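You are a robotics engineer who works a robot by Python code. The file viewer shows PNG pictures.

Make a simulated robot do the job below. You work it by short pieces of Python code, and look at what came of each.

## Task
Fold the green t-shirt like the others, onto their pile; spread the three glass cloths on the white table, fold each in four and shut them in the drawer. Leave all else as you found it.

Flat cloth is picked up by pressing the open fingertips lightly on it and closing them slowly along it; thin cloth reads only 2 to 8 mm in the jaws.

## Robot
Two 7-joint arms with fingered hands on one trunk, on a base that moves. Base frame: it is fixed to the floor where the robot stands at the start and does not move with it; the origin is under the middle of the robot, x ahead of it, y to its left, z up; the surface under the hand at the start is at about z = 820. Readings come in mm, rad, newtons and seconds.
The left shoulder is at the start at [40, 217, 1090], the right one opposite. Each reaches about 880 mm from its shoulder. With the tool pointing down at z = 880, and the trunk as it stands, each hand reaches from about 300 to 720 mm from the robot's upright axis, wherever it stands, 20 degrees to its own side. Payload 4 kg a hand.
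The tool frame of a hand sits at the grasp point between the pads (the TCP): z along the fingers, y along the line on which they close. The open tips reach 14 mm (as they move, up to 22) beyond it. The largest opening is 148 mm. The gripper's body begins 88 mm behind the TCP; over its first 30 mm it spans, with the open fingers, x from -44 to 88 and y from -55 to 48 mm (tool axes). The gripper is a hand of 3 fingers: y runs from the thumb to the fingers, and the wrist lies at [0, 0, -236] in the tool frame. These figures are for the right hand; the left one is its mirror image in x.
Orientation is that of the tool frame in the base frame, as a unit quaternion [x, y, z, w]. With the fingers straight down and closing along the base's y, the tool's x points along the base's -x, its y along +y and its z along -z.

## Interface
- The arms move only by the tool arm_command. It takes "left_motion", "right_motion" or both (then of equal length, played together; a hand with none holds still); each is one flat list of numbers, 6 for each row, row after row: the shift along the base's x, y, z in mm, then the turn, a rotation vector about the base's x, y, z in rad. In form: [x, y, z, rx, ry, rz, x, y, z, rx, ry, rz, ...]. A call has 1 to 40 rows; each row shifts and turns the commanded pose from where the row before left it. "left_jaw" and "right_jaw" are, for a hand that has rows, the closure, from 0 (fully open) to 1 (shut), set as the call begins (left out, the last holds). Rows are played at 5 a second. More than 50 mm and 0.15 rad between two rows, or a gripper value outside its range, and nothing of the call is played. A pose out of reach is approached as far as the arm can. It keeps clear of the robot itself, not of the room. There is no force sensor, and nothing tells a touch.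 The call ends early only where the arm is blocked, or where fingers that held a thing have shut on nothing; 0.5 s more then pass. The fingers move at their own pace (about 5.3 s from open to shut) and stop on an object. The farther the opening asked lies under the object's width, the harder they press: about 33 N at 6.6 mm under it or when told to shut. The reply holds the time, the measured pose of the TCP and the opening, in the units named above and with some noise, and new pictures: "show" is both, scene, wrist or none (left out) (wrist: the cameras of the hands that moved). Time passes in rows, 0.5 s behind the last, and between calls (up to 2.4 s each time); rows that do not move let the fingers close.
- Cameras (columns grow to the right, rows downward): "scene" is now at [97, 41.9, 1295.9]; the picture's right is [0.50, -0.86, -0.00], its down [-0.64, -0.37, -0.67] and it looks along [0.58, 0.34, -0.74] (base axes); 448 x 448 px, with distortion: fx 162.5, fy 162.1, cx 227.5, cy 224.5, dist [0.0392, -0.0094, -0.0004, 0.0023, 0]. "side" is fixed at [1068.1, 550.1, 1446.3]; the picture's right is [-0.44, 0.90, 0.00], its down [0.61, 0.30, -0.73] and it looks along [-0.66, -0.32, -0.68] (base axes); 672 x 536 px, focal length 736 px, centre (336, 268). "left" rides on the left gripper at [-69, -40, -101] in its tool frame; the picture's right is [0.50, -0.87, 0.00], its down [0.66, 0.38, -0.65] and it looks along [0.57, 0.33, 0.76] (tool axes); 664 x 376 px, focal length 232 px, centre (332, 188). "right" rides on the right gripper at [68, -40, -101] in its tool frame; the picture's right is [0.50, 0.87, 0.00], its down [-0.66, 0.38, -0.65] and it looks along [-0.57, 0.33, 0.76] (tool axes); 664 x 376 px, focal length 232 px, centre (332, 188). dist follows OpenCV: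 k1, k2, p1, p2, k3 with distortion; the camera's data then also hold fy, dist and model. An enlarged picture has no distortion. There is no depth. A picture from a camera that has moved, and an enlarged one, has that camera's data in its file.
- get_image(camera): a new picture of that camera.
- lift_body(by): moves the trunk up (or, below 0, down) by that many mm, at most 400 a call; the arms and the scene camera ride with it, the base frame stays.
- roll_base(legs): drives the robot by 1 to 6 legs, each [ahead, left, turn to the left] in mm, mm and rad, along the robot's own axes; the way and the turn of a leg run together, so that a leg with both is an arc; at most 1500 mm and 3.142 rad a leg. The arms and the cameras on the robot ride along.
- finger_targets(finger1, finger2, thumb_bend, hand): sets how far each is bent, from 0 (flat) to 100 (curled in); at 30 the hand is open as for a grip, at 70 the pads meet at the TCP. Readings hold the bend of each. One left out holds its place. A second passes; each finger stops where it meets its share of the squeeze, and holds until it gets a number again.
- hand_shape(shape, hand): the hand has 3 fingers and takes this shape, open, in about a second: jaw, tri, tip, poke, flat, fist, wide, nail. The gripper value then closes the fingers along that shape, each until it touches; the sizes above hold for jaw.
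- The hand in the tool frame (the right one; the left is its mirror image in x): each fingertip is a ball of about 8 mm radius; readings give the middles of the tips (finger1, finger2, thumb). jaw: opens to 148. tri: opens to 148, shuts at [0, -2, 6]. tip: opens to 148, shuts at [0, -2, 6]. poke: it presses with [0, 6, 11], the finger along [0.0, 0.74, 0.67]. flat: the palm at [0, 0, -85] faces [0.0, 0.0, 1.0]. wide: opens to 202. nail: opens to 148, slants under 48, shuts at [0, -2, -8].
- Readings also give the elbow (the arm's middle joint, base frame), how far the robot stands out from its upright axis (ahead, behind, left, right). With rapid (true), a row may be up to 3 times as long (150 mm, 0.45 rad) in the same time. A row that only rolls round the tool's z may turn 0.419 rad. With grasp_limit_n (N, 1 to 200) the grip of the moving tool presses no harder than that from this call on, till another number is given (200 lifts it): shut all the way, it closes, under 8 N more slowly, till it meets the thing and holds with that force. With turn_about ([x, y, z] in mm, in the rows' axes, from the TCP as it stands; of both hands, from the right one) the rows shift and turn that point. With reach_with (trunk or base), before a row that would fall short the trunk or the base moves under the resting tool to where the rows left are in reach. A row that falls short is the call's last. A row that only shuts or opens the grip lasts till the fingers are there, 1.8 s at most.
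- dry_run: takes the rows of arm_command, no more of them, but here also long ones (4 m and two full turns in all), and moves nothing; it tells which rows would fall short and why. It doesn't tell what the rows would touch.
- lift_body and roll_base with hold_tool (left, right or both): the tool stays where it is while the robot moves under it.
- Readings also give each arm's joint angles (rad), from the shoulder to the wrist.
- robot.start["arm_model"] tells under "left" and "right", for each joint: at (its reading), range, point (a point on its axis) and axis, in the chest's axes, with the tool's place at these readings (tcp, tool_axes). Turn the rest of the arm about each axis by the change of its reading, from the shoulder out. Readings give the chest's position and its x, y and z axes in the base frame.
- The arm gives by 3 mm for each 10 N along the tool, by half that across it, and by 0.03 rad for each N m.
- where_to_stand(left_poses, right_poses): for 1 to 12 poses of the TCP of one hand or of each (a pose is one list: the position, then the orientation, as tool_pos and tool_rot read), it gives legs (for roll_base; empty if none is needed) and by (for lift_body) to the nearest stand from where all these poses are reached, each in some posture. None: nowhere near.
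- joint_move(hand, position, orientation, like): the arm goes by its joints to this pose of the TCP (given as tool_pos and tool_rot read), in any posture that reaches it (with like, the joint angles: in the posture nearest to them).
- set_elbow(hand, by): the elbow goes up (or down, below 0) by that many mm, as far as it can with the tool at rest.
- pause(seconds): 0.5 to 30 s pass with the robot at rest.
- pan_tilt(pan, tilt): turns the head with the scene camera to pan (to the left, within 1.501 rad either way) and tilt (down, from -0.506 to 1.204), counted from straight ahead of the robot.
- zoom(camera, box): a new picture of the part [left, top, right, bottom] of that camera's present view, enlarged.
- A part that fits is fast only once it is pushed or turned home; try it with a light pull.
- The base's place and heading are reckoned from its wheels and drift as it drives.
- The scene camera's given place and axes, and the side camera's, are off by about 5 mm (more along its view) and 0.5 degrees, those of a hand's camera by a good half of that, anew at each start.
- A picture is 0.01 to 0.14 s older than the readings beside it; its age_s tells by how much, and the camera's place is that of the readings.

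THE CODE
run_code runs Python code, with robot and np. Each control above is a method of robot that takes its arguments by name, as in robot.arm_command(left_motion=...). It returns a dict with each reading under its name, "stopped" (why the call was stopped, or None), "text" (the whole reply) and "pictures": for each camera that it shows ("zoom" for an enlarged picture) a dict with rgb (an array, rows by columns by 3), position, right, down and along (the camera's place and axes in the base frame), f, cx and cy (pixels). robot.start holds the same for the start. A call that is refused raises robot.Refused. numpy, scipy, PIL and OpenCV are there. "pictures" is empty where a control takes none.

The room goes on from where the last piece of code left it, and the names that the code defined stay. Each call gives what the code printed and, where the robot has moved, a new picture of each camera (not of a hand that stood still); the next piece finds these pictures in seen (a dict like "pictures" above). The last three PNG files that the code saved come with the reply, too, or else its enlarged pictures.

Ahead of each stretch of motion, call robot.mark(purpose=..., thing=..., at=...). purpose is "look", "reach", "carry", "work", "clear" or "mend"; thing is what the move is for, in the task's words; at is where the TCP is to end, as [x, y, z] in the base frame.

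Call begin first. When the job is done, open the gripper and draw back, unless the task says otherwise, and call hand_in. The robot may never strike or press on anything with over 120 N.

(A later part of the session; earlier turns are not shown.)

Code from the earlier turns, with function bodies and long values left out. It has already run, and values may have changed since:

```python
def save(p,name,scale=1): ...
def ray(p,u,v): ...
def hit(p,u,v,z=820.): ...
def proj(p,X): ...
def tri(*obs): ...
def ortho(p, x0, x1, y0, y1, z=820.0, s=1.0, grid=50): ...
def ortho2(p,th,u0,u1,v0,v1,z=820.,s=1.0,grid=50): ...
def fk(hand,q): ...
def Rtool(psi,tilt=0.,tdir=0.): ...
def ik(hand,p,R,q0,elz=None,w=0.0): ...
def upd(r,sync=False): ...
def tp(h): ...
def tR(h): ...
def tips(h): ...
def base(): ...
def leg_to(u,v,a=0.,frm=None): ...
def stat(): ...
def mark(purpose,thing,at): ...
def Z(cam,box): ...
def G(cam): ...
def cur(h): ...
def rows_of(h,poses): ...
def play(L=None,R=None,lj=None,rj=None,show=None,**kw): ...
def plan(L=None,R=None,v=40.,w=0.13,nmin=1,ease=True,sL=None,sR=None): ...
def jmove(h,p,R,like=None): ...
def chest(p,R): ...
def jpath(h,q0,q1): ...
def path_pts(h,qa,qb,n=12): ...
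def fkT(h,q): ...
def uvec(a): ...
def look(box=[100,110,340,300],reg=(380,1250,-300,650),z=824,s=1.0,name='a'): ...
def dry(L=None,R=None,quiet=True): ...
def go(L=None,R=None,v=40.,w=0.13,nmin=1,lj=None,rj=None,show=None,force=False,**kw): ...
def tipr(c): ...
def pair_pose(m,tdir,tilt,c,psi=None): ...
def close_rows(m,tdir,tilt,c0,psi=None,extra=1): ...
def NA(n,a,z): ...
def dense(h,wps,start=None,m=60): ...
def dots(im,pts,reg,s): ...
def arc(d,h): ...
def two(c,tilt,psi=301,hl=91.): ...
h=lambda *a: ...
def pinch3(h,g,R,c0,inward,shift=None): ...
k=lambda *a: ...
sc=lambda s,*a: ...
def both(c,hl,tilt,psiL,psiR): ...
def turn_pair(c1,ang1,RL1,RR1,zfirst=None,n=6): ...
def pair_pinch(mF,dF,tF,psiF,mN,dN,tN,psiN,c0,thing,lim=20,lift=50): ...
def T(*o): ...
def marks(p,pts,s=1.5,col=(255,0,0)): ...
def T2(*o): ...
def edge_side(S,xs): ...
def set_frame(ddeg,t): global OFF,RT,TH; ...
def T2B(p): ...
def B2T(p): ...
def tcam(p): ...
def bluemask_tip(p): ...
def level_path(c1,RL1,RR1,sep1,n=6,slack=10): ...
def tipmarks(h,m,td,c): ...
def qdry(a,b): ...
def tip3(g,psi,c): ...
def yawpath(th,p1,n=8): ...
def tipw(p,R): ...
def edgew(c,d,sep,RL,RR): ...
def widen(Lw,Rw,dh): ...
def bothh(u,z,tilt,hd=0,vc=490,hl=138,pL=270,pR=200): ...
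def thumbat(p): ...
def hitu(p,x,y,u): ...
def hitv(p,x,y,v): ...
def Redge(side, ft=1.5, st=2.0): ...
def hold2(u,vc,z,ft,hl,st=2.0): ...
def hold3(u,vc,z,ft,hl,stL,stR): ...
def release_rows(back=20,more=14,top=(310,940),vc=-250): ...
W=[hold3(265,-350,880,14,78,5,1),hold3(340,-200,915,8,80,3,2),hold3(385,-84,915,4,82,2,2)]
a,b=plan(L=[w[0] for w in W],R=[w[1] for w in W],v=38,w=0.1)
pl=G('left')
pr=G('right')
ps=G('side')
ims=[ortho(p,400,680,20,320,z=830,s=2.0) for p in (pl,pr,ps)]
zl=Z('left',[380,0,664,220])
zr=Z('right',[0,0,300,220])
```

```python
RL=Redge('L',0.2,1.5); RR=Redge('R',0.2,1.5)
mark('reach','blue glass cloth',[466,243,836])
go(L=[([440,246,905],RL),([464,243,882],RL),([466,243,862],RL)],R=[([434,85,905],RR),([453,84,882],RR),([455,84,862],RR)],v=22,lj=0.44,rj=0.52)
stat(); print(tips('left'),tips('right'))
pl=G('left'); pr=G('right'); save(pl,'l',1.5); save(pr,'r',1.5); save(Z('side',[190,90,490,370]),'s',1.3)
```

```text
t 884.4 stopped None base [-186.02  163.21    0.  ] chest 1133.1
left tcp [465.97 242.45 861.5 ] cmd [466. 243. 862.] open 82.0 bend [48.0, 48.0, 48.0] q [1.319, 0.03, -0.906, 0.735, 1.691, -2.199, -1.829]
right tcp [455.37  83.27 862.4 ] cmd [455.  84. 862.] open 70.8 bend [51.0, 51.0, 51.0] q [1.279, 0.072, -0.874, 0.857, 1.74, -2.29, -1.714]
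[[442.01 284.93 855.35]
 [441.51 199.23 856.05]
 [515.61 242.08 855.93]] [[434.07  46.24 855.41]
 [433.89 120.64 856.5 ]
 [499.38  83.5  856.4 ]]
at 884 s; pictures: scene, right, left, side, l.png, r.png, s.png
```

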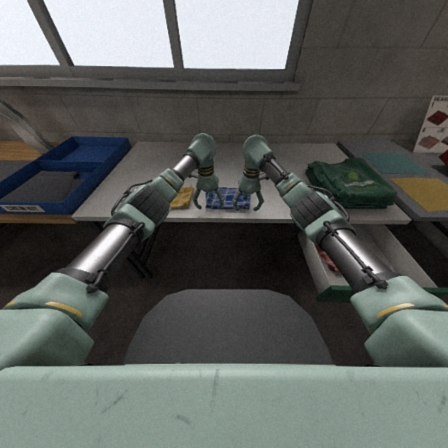

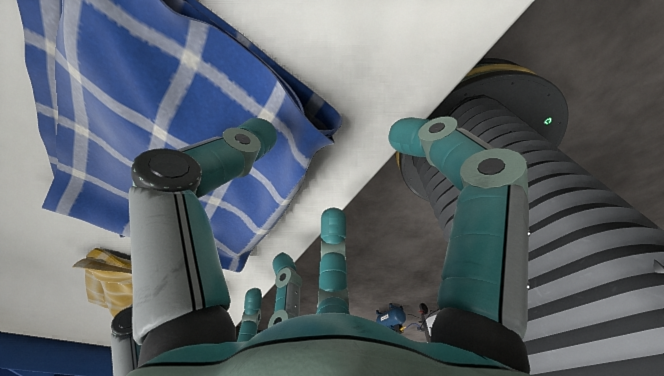

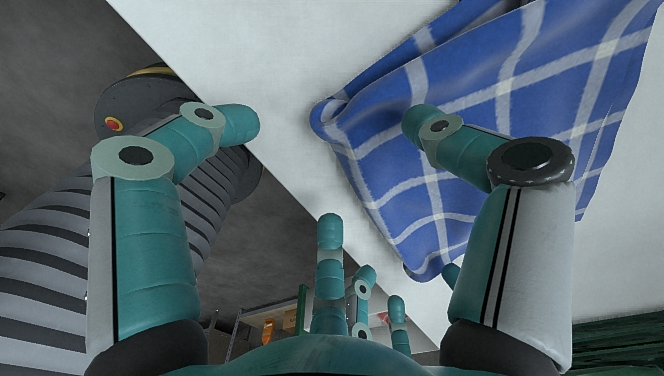

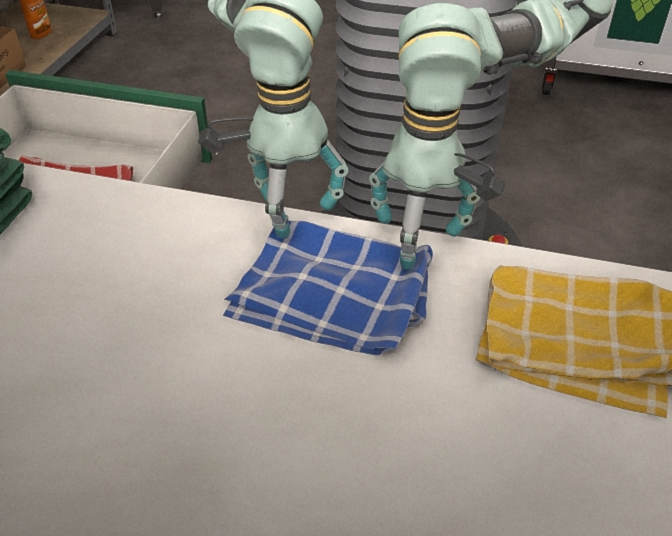

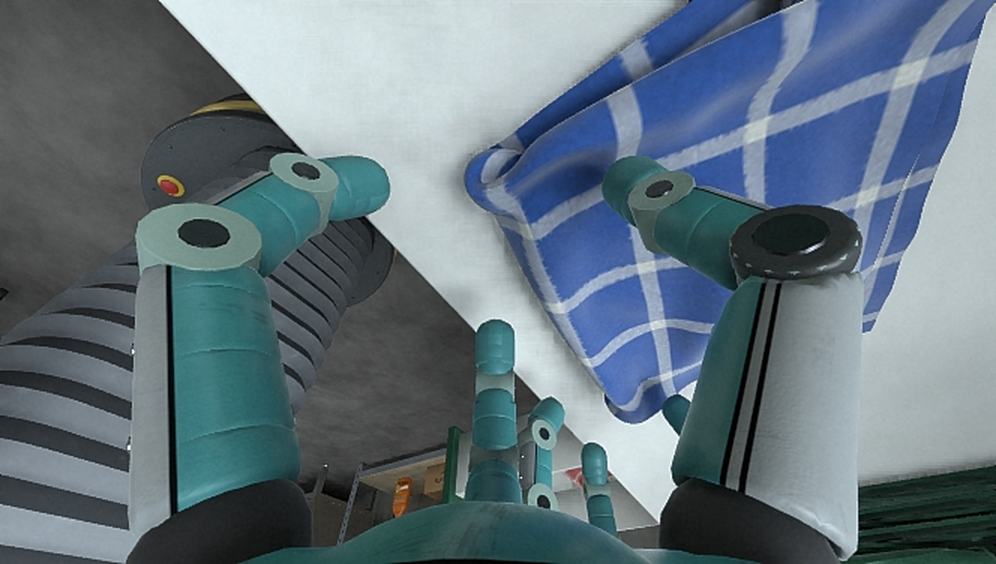

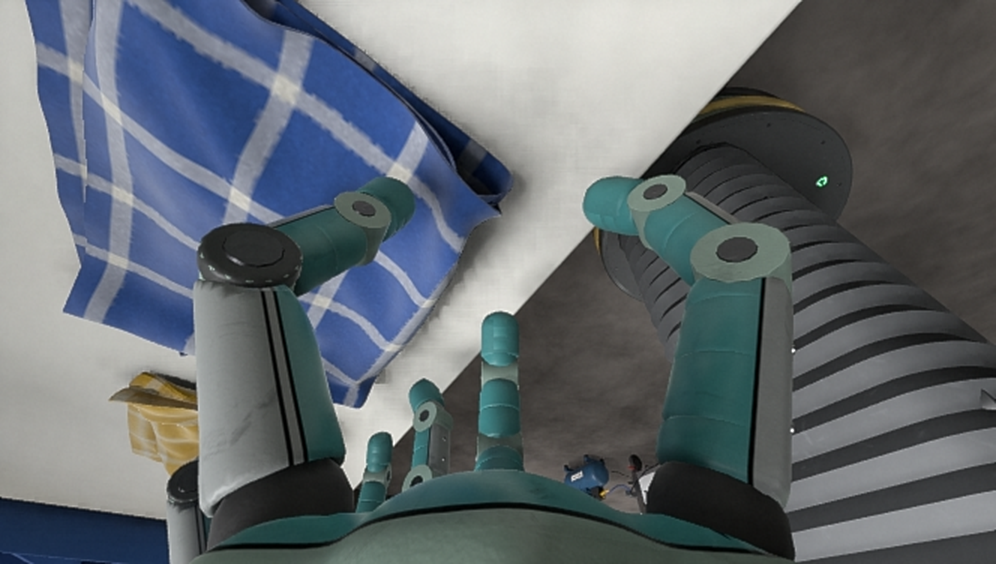

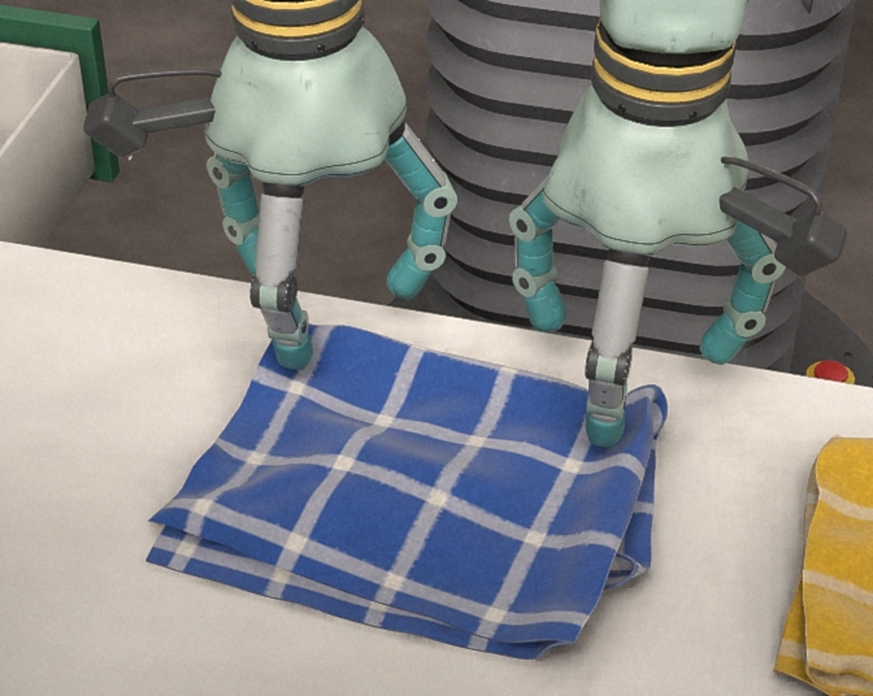

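```python
go(L=[([466,242,836.5],RL)],R=[([455,85,836.5],RR)],v=6)
stat(); print(tips('left'),tips('right'))
pl=G('left'); pr=G('right'); save(pl,'l',1.5); save(pr,'r',1.5); save(Z('side',[190,120,490,370]),'s',1.3)
```

```text
t 886.0 stopped None base [-186.02  163.21    0.  ] chest 1133.2
left tcp [465.51 241.51 837.1 ] cmd [466.  242.  836.5] open 82.2 bend [48.0, 48.0, 48.0] q [1.286, 0.023, -0.911, 0.71, 1.63, -2.126, -1.885]
right tcp [455.1   83.51 838.1 ] cmd [455.   85.  836.5] open 70.7 bend [51.0, 51.0, 51.0] q [1.243, 0.068, -0.876, 0.84, 1.67, -2.218, -1.773]
[[441.55 283.99 830.86]
 [441.05 198.28 831.68]
 [515.46 241.53 831.29]] [[433.82  46.49 831.06]
 [433.65 120.88 832.13]
 [497.63  83.75 832.12]]
at 886 s; pictures: scene, right, left, side, l.png, r.png, s.png
```

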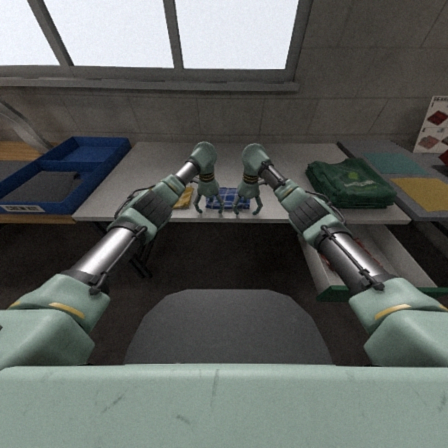

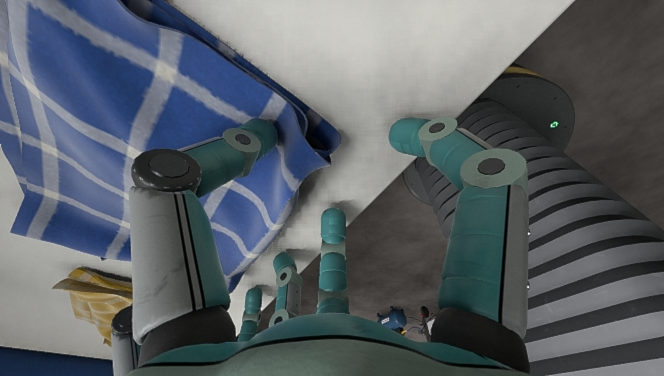

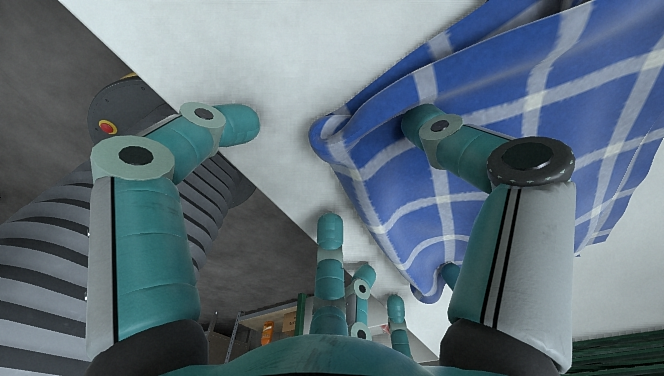

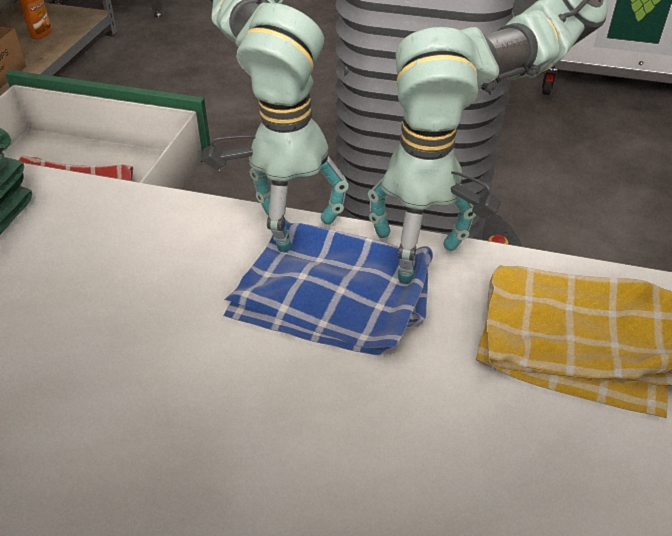

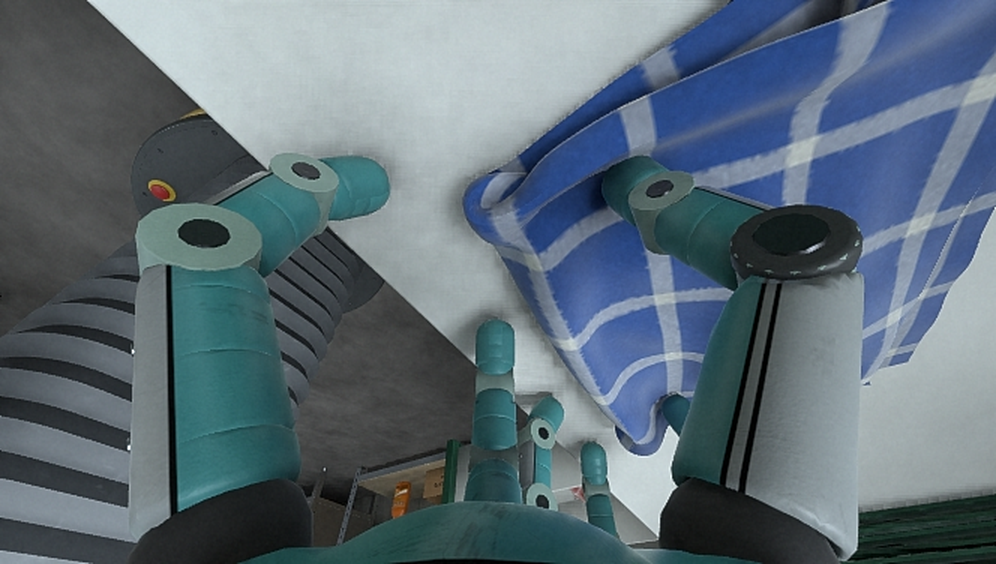

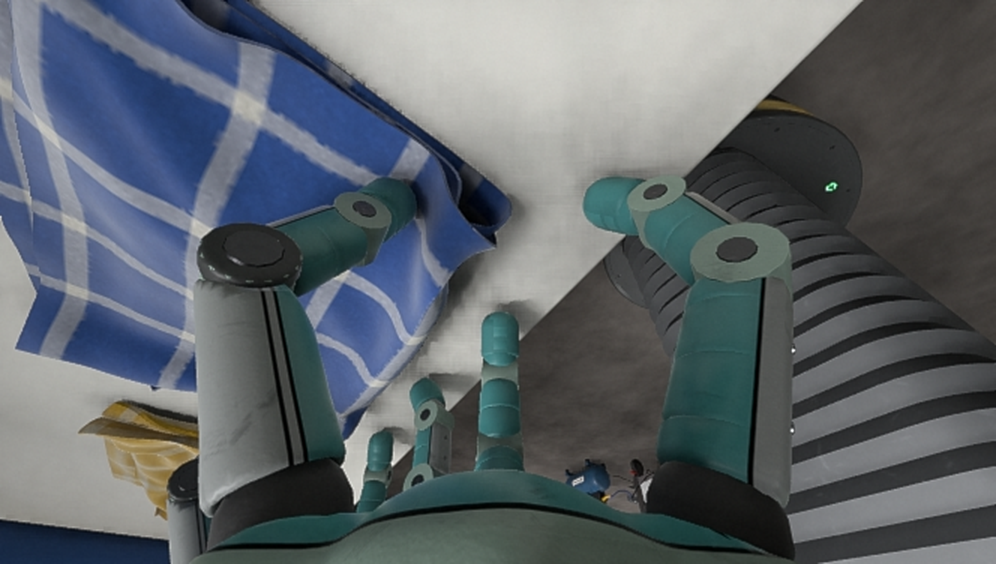

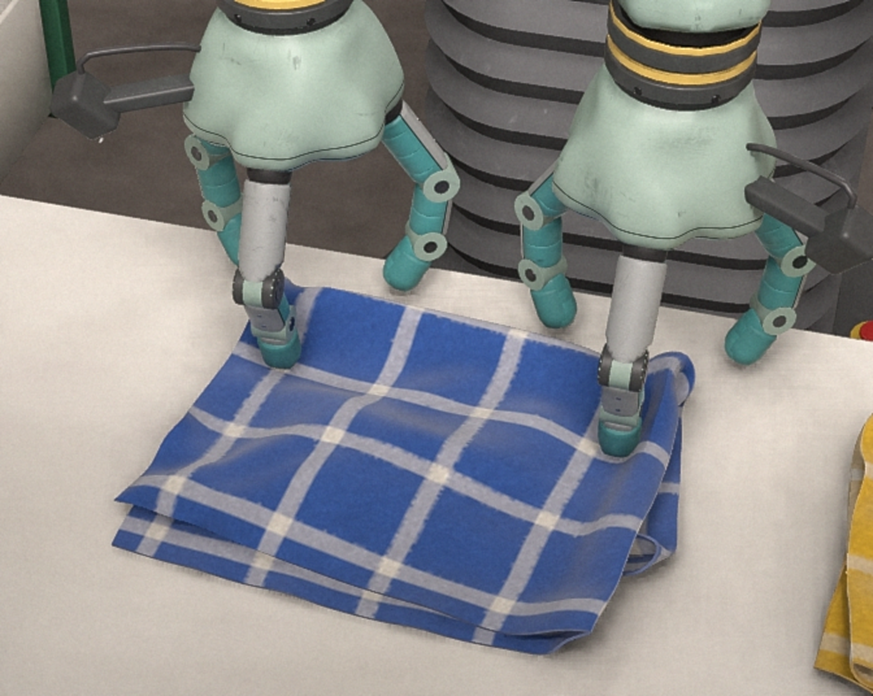

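```python
pL=np.array([466,242,836.0]); pR=np.array([455,85,836.3])
n=16
a=[(pL+np.array([11,0,-0.5])*(i+1)/n,RL) for i in range(n)]
b=[(pR+np.array([12,0,-0.7])*(i+1)/n,RR) for i in range(n)]
play(a,b,lj=1,rj=1,grasp_limit_n=24)
stat(); print(tips('left'),tips('right'))
pl=G('left'); pr=G('right'); save(pl,'l',1.5); save(pr,'r',1.5); save(Z('side',[190,120,490,370]),'s',1.3)
```

```text
t 893.0 stopped None base [-186.02  163.21    0.  ] chest 1133.2
left tcp [477.11 240.55 837.6 ] cmd [477.  242.  835.5] open 8.3 bend [70.0, 70.0, 65.0] q [1.337, -0.037, -0.911, 0.527, 1.569, -2.032, -2.023]
right tcp [465.94  84.61 838.6 ] cmd [467.   85.  835.6] open 5.0 bend [69.0, 70.0, 66.0] q [1.278, 0.026, -0.869, 0.712, 1.616, -2.152, -1.876]
[[473.19 247.91 830.9 ]
 [474.42 232.5  830.57]
 [491.54 240.38 833.4 ]] [[462.25  76.58 832.26]
 [463.46  92.01 831.7 ]
 [479.75  84.34 833.92]]
at 893 s; pictures: scene, right, left, side, l.png, r.png, s.png
```

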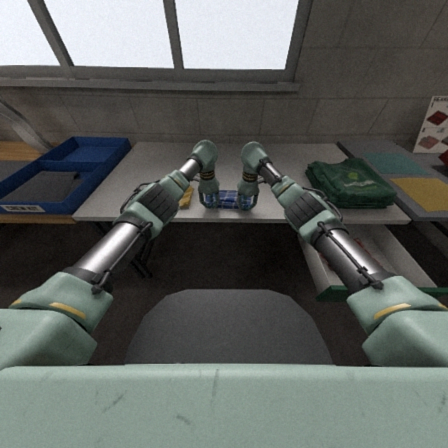

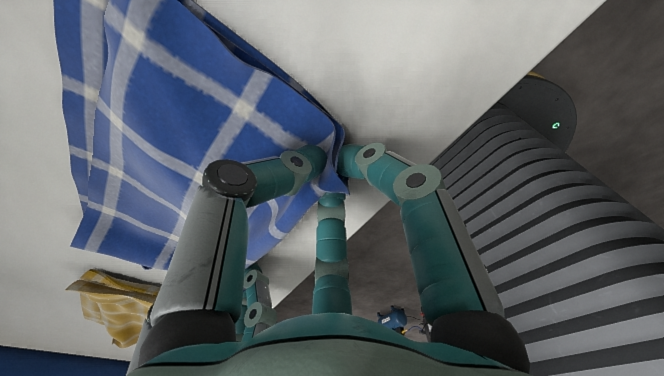

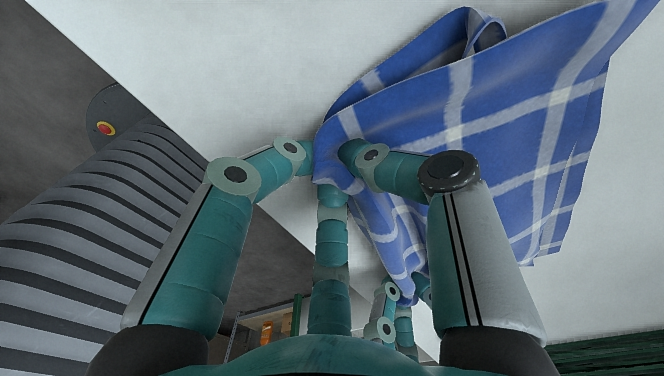

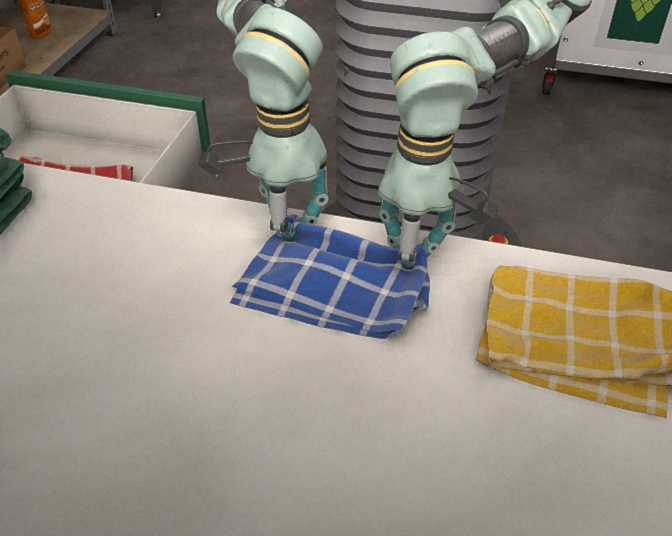

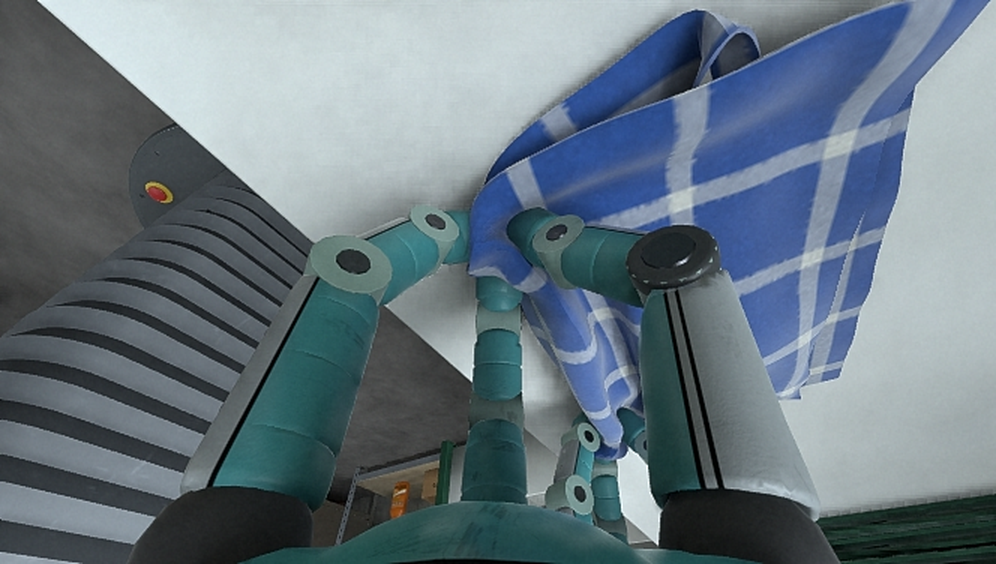

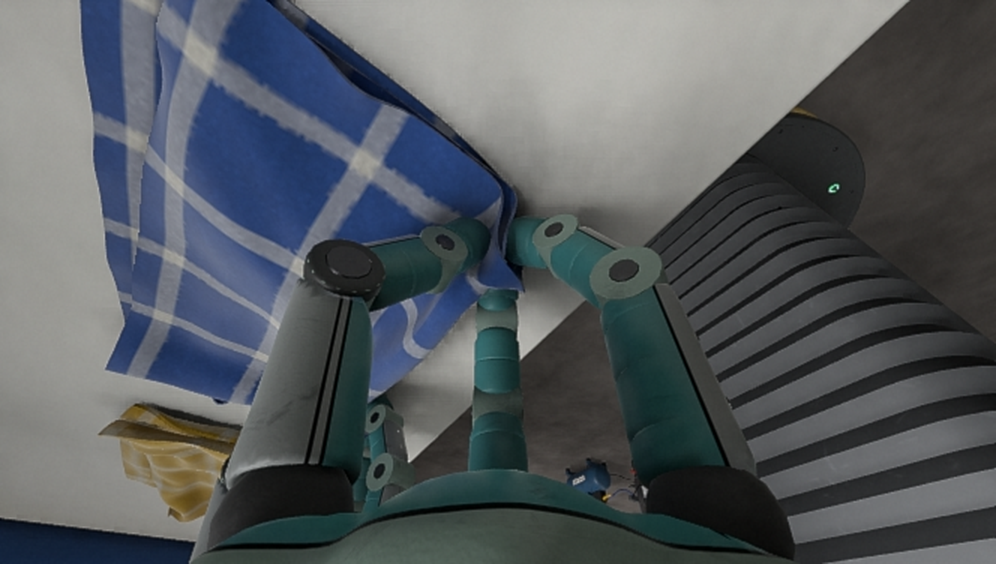

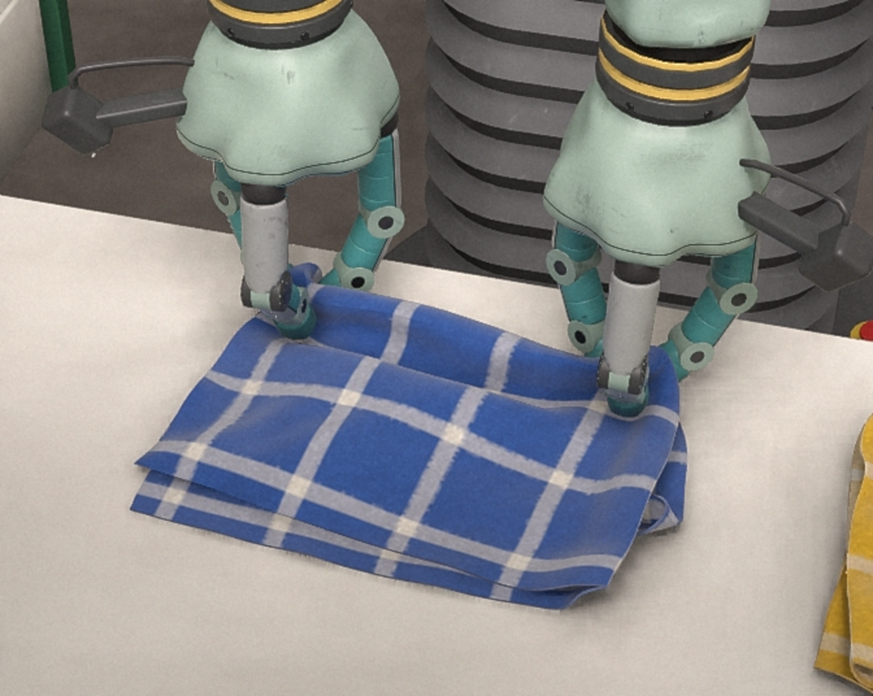

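```python
vc=163.3; hl=78.5
mark('carry','blue glass cloth',[366,-285,830])
W=[hold2(476,vc,880,7,hl),hold2(490,vc,955,17,hl),hold2(470,vc,1003,26,hl)]
go(L=[w[0] for w in W],R=[w[1] for w in W],v=16,w=0.08)
stat()
pl=G('left'); pr=G('right'); save(pl,'l',1.5); save(pr,'r',1.5); save(Z('side',[170,20,510,340]),'s',1.3)
```

```text
t 896.8 stopped None base [-186.02  163.21    0.  ] chest 1133.0
left tcp [ 467.35  241.   1009.4 ] cmd [ 467.37  242.   1008.39] open 8.3 bend [70.0, 70.0, 65.0] q [1.401, 0.23, -0.941, 1.403, 1.728, -2.295, -1.428]
right tcp [ 466.77   82.94 1009.  ] cmd [ 467.37   84.6  1008.39] open 5.0 bend [69.0, 70.0, 66.0] q [1.372, 0.234, -0.888, 1.426, 1.726, -2.351, -1.401]
at 897 s; pictures: scene, right, left, side, l.png, r.png, s.png
```

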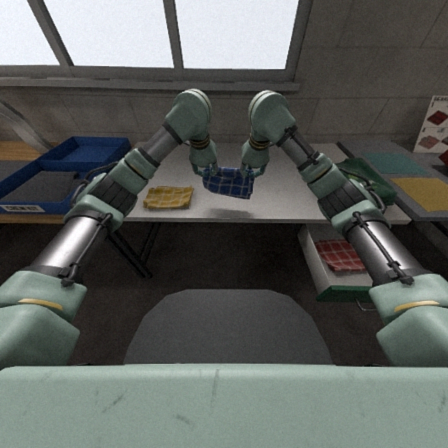

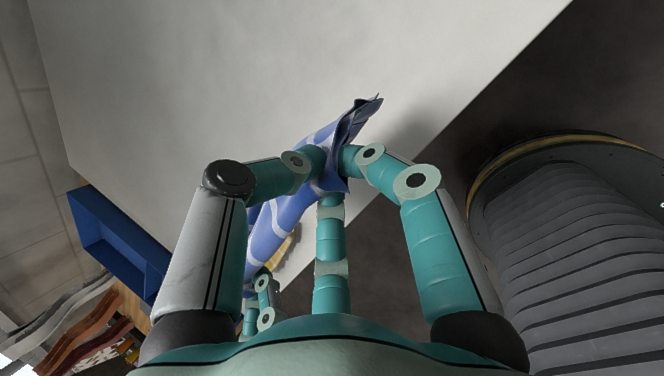

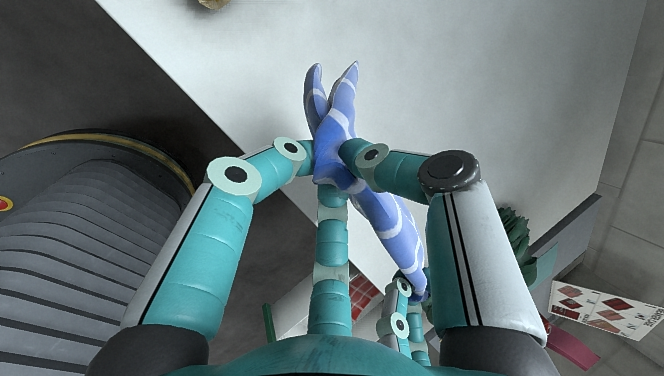

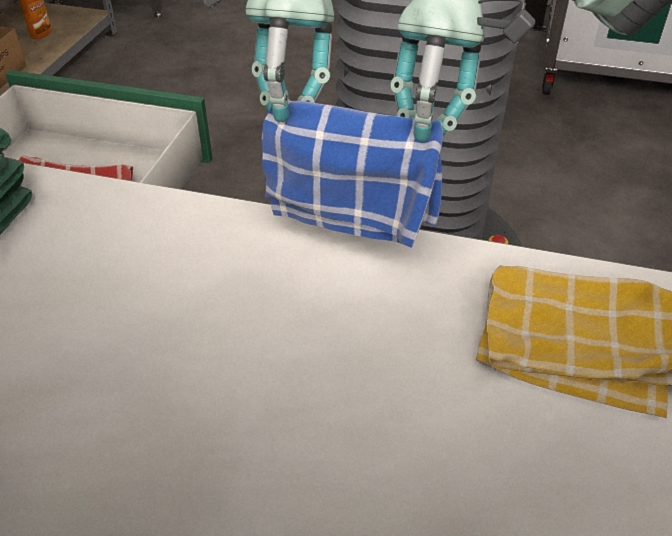

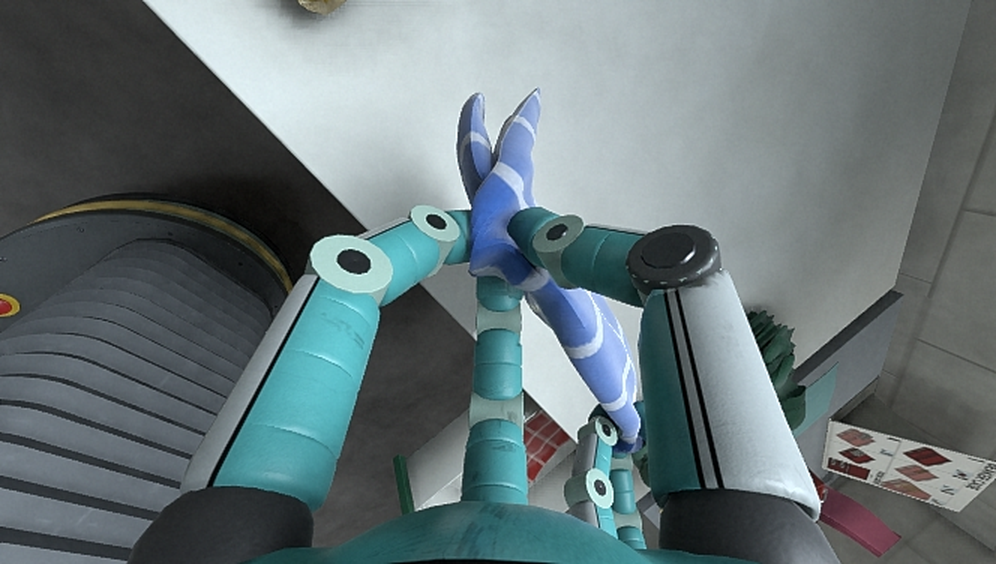

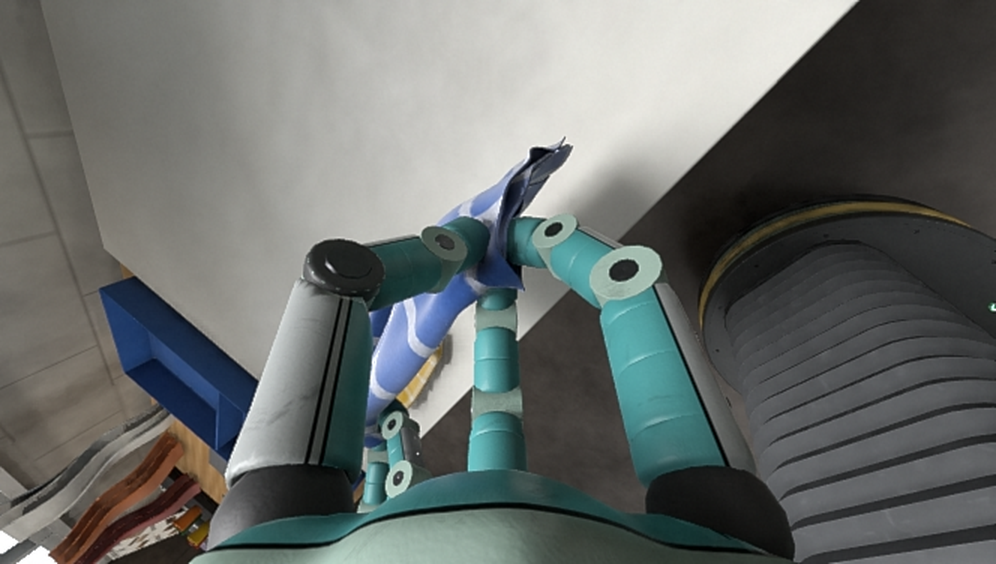

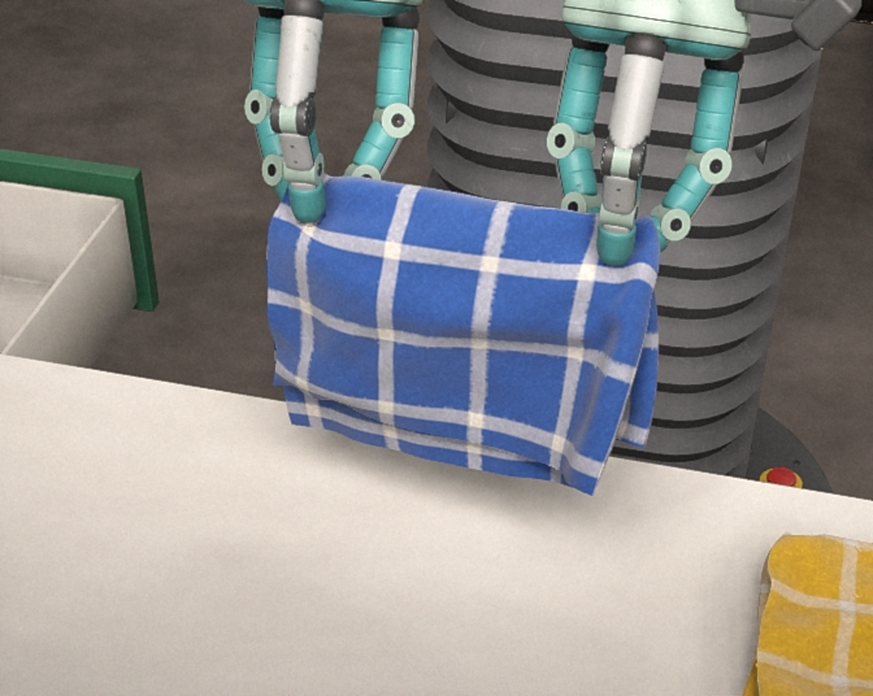

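```python
mark('carry','blue glass cloth',[467,-6,1008])
upd(robot.roll_base(legs=[leg_to(-185,-82,0)]),True); stat()
ps=G('side'); pc=Z('scene',[230,150,400,330]); save(ps,'s',1.3); save(pc,'c',1.8)
```

```text
t 899.4 stopped None base [-185.4   -78.23    0.01] chest 1133.0
left tcp [ 469.45   -6.07 1009.6 ] cmd [ 469.45   -6.07 1009.6 ] open 8.3 bend [70.0, 70.0, 65.0] q [1.398, 0.232, -0.937, 1.412, 1.721, -2.29, -1.426]
right tcp [ 468.68 -163.48 1009.3 ] cmd [ 468.68 -163.48 1009.3 ] open 5.0 bend [69.0, 70.0, 66.0] q [1.372, 0.234, -0.888, 1.428, 1.728, -2.351, -1.401]
at 899 s; pictures: scene, right, left, side, s.png, c.png
```

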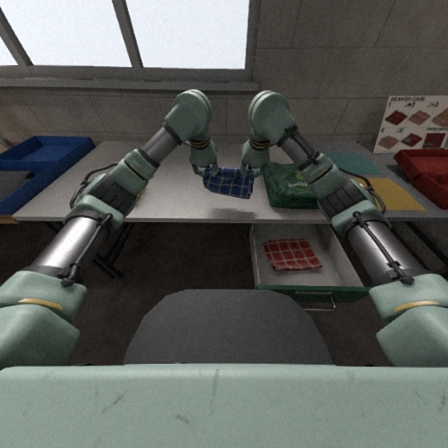

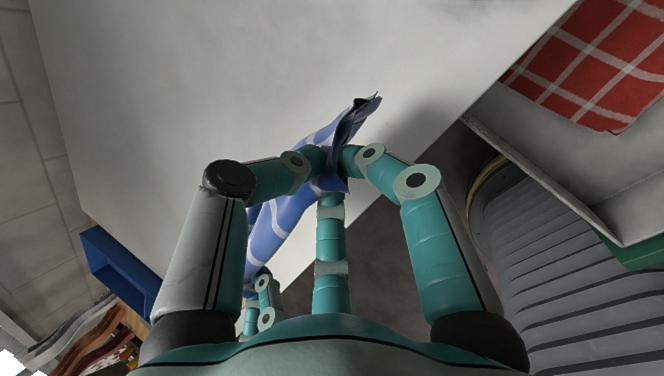

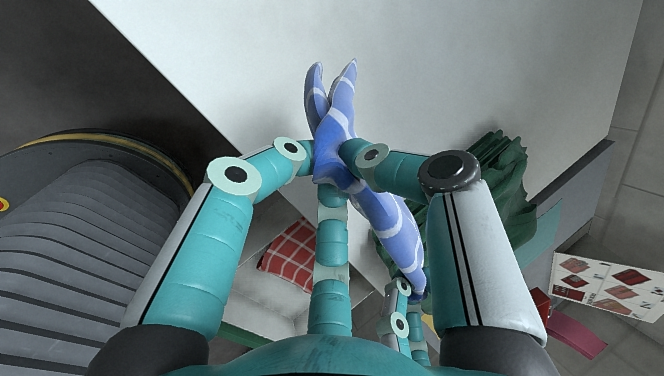

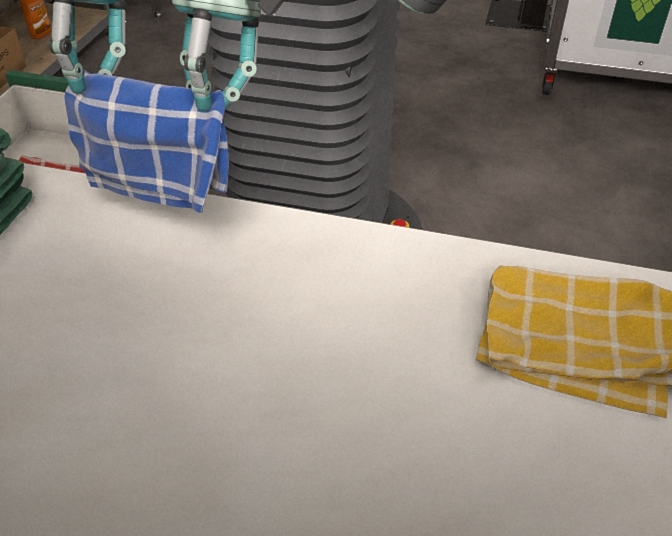

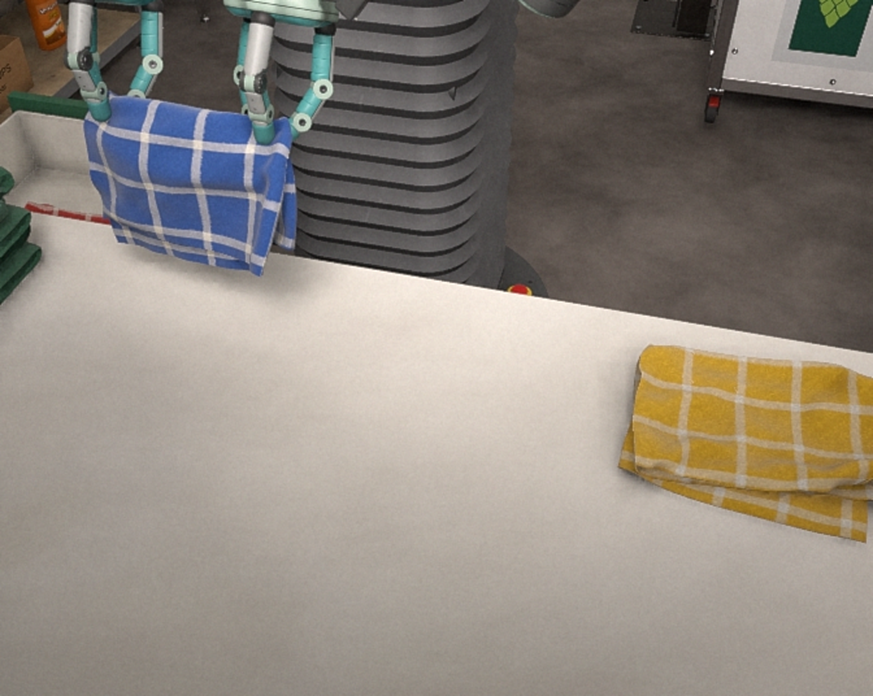

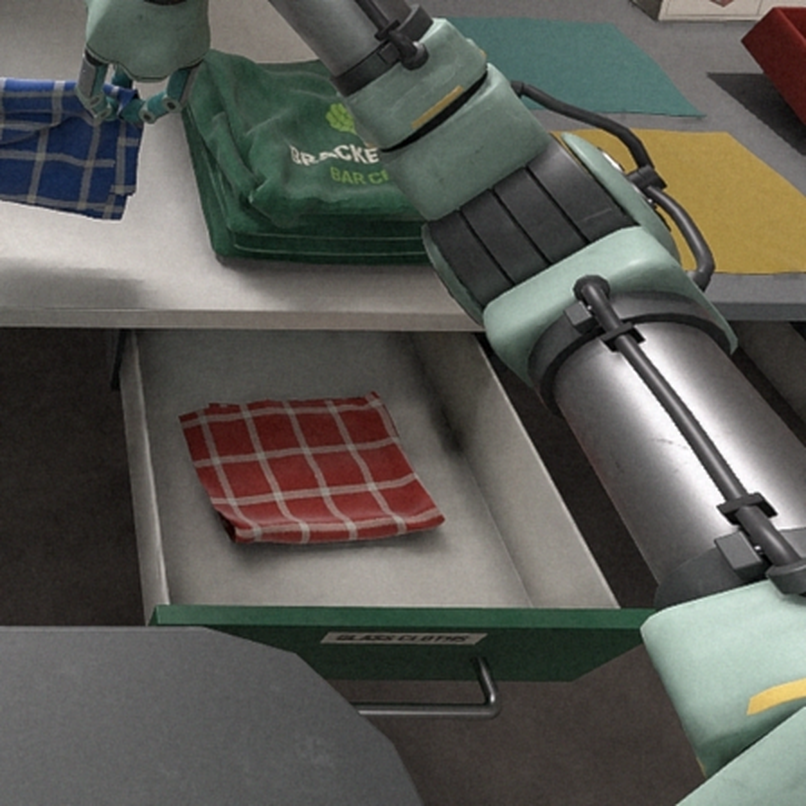

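```python
pc=Z('scene',[235,205,375,325]); pr=G('right'); pl=G('left')
ims=[ortho(p,100,480,-580,-160,z=682,s=1.5) for p in (pc,pr,pl)]
save(np.concatenate(ims,1),'o')
z1=Z('side',[40,50,260,230]); z2=Z('scene',[190,150,270,210]); save(z1,'z1',1.3); save(z2,'z2',1.8)
```

```text
at 900 s; pictures: o.png, z1.png, z2.png
```

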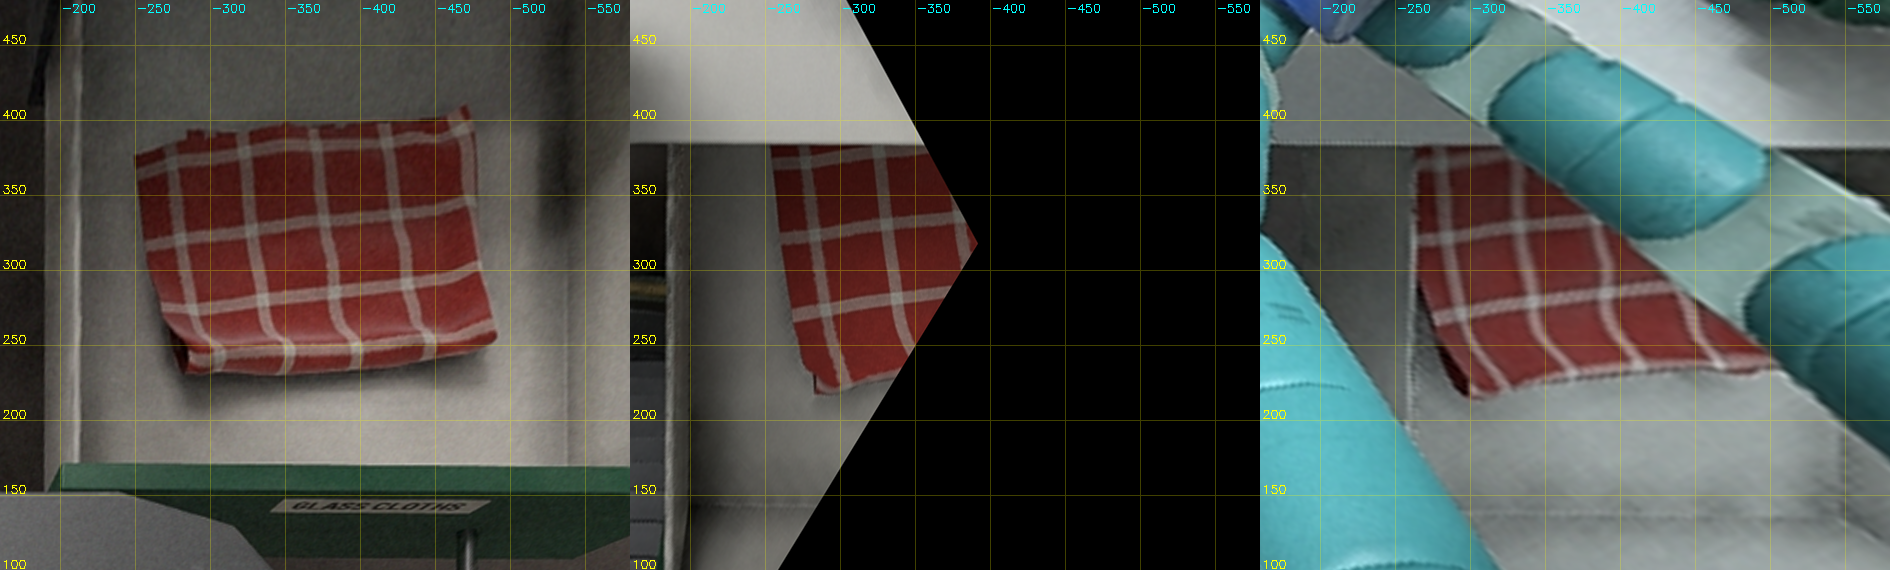

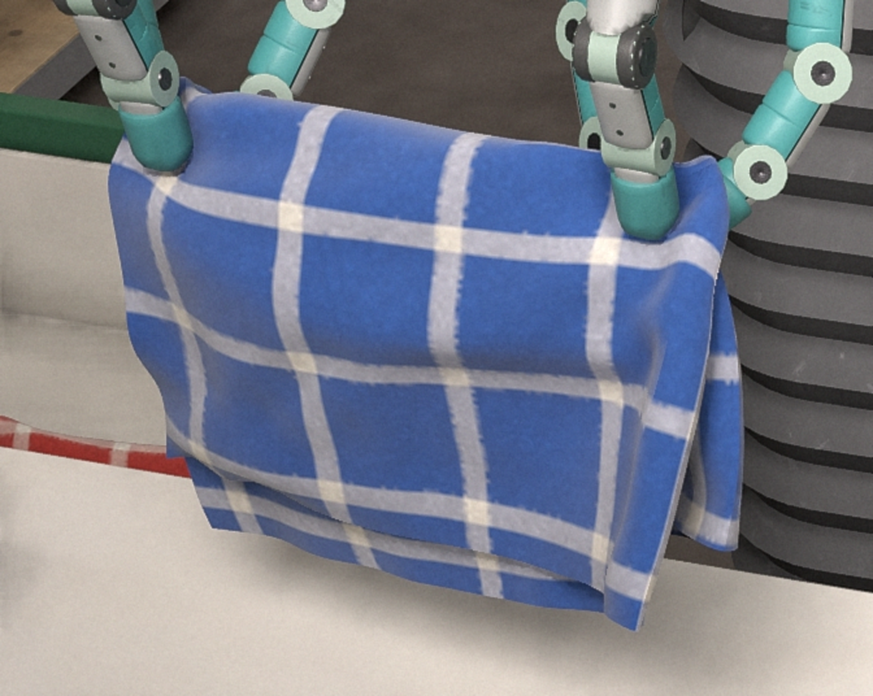

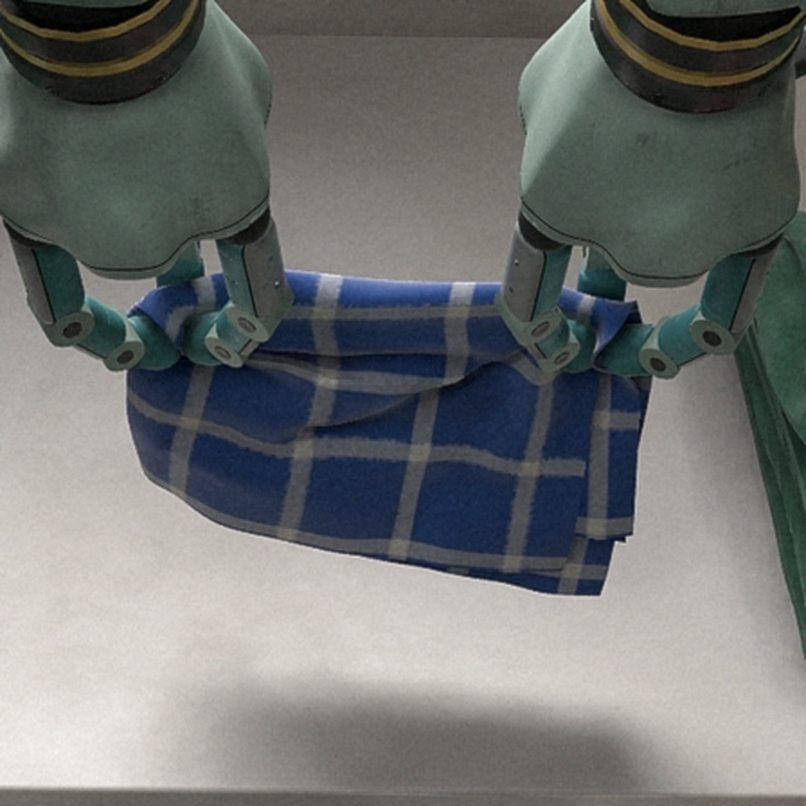

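```python
print(T2((z1,1.3,213,527),(z2,1.8,600,595)))
for xy in [(213,527),(638,629),(737,548),(500,598)]:
    o,d=ray(z1,xy[0]/1.3,xy[1]/1.3); print(xy,[ (o+d*(u-o[0])/d[0]).round(0) for u in (470,490)])
hl=78.5; vcd=-370
W1=[hold3(385,-200,1005,28,hl,4,2),hold3(352,-340,995,32,hl,6,0),hold3(364,vcd,850,35,hl,6,0)]
W2=[hold3(362,vcd,828,35,hl,6,0),hold3(322,vcd,797,32,hl,6,0),hold3(281,vcd,756,25,hl,6,0),hold3(250,vcd,722,15,hl,6,0)]
a,b=plan([w[0] for w in W1+W2],[w[1] for w in W1+W2],v=40)
print(len(a),dry(a,b))
```

```text
(array([ 483. , -178.7,  867.2]), [2.6, 2.6])
(213, 527) [array([ 470., -191.,  857.]), array([ 490., -176.,  874.])]
(638, 629) [array([470., -36., 843.]), array([490., -25., 861.])]
(737, 548) [array([470.,   4., 885.]), array([490.,  14., 902.])]
(500, 598) [array([470., -86., 847.]), array([490., -74., 864.])]
17 True
at 900 s; pictures: scene, side
```

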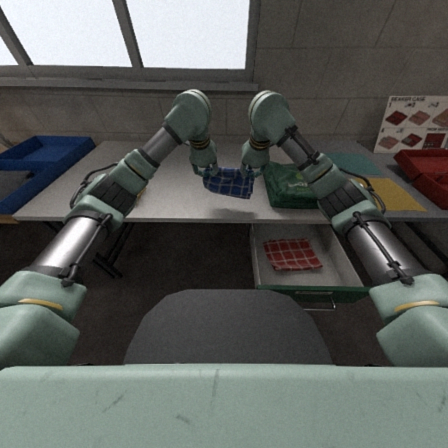

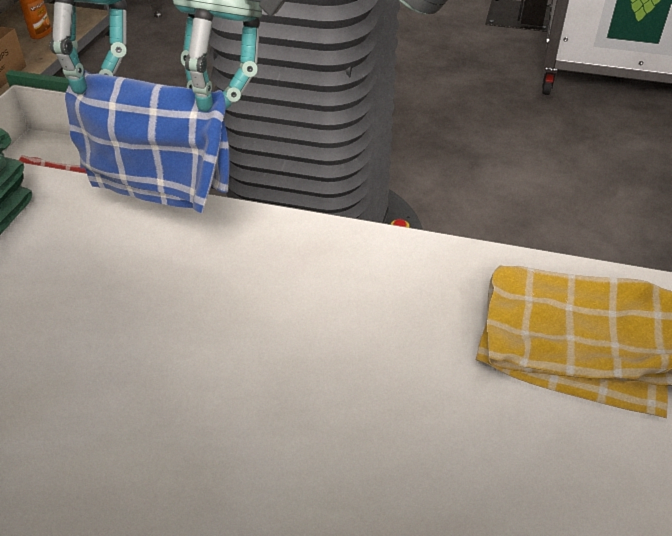

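```python
mark('carry','blue glass cloth',[250,vcd+hl,728])
W1=[hold3(385,-200,1005,28,hl,4,2),hold3(350,-340,990,32,hl,6,0),hold3(356,vcd,920,34,hl,6,0),hold3(364,vcd,846,35,hl,6,0)]
go(L=[w[0] for w in W1],R=[w[1] for w in W1],v=24,w=0.08)
stat()
pc=Z('scene',[235,175,375,325]); save(pc,'c',2)
pl=G('left'); pr=G('right'); save(pl,'l',1.5); save(pr,'r',1.5)
```

```text
t 905.2 stopped None base [-185.36  -78.03    0.01] chest 1133.0
left tcp [ 360.16 -290.65  850.2 ] cmd [ 360.56 -290.91  850.88] open 8.3 bend [70.0, 70.0, 65.0] q [1.192, -0.278, -1.386, 1.295, 1.145, -1.904, -1.08]
right tcp [ 360.33 -448.53  850.3 ] cmd [ 360.56 -448.5   850.91] open 5.0 bend [69.0, 70.0, 66.0] q [0.497, 0.855, -0.318, 1.998, 1.328, -1.859, -2.026]
at 906 s; pictures: scene, right, left, side, c.png, l.png, r.png
```

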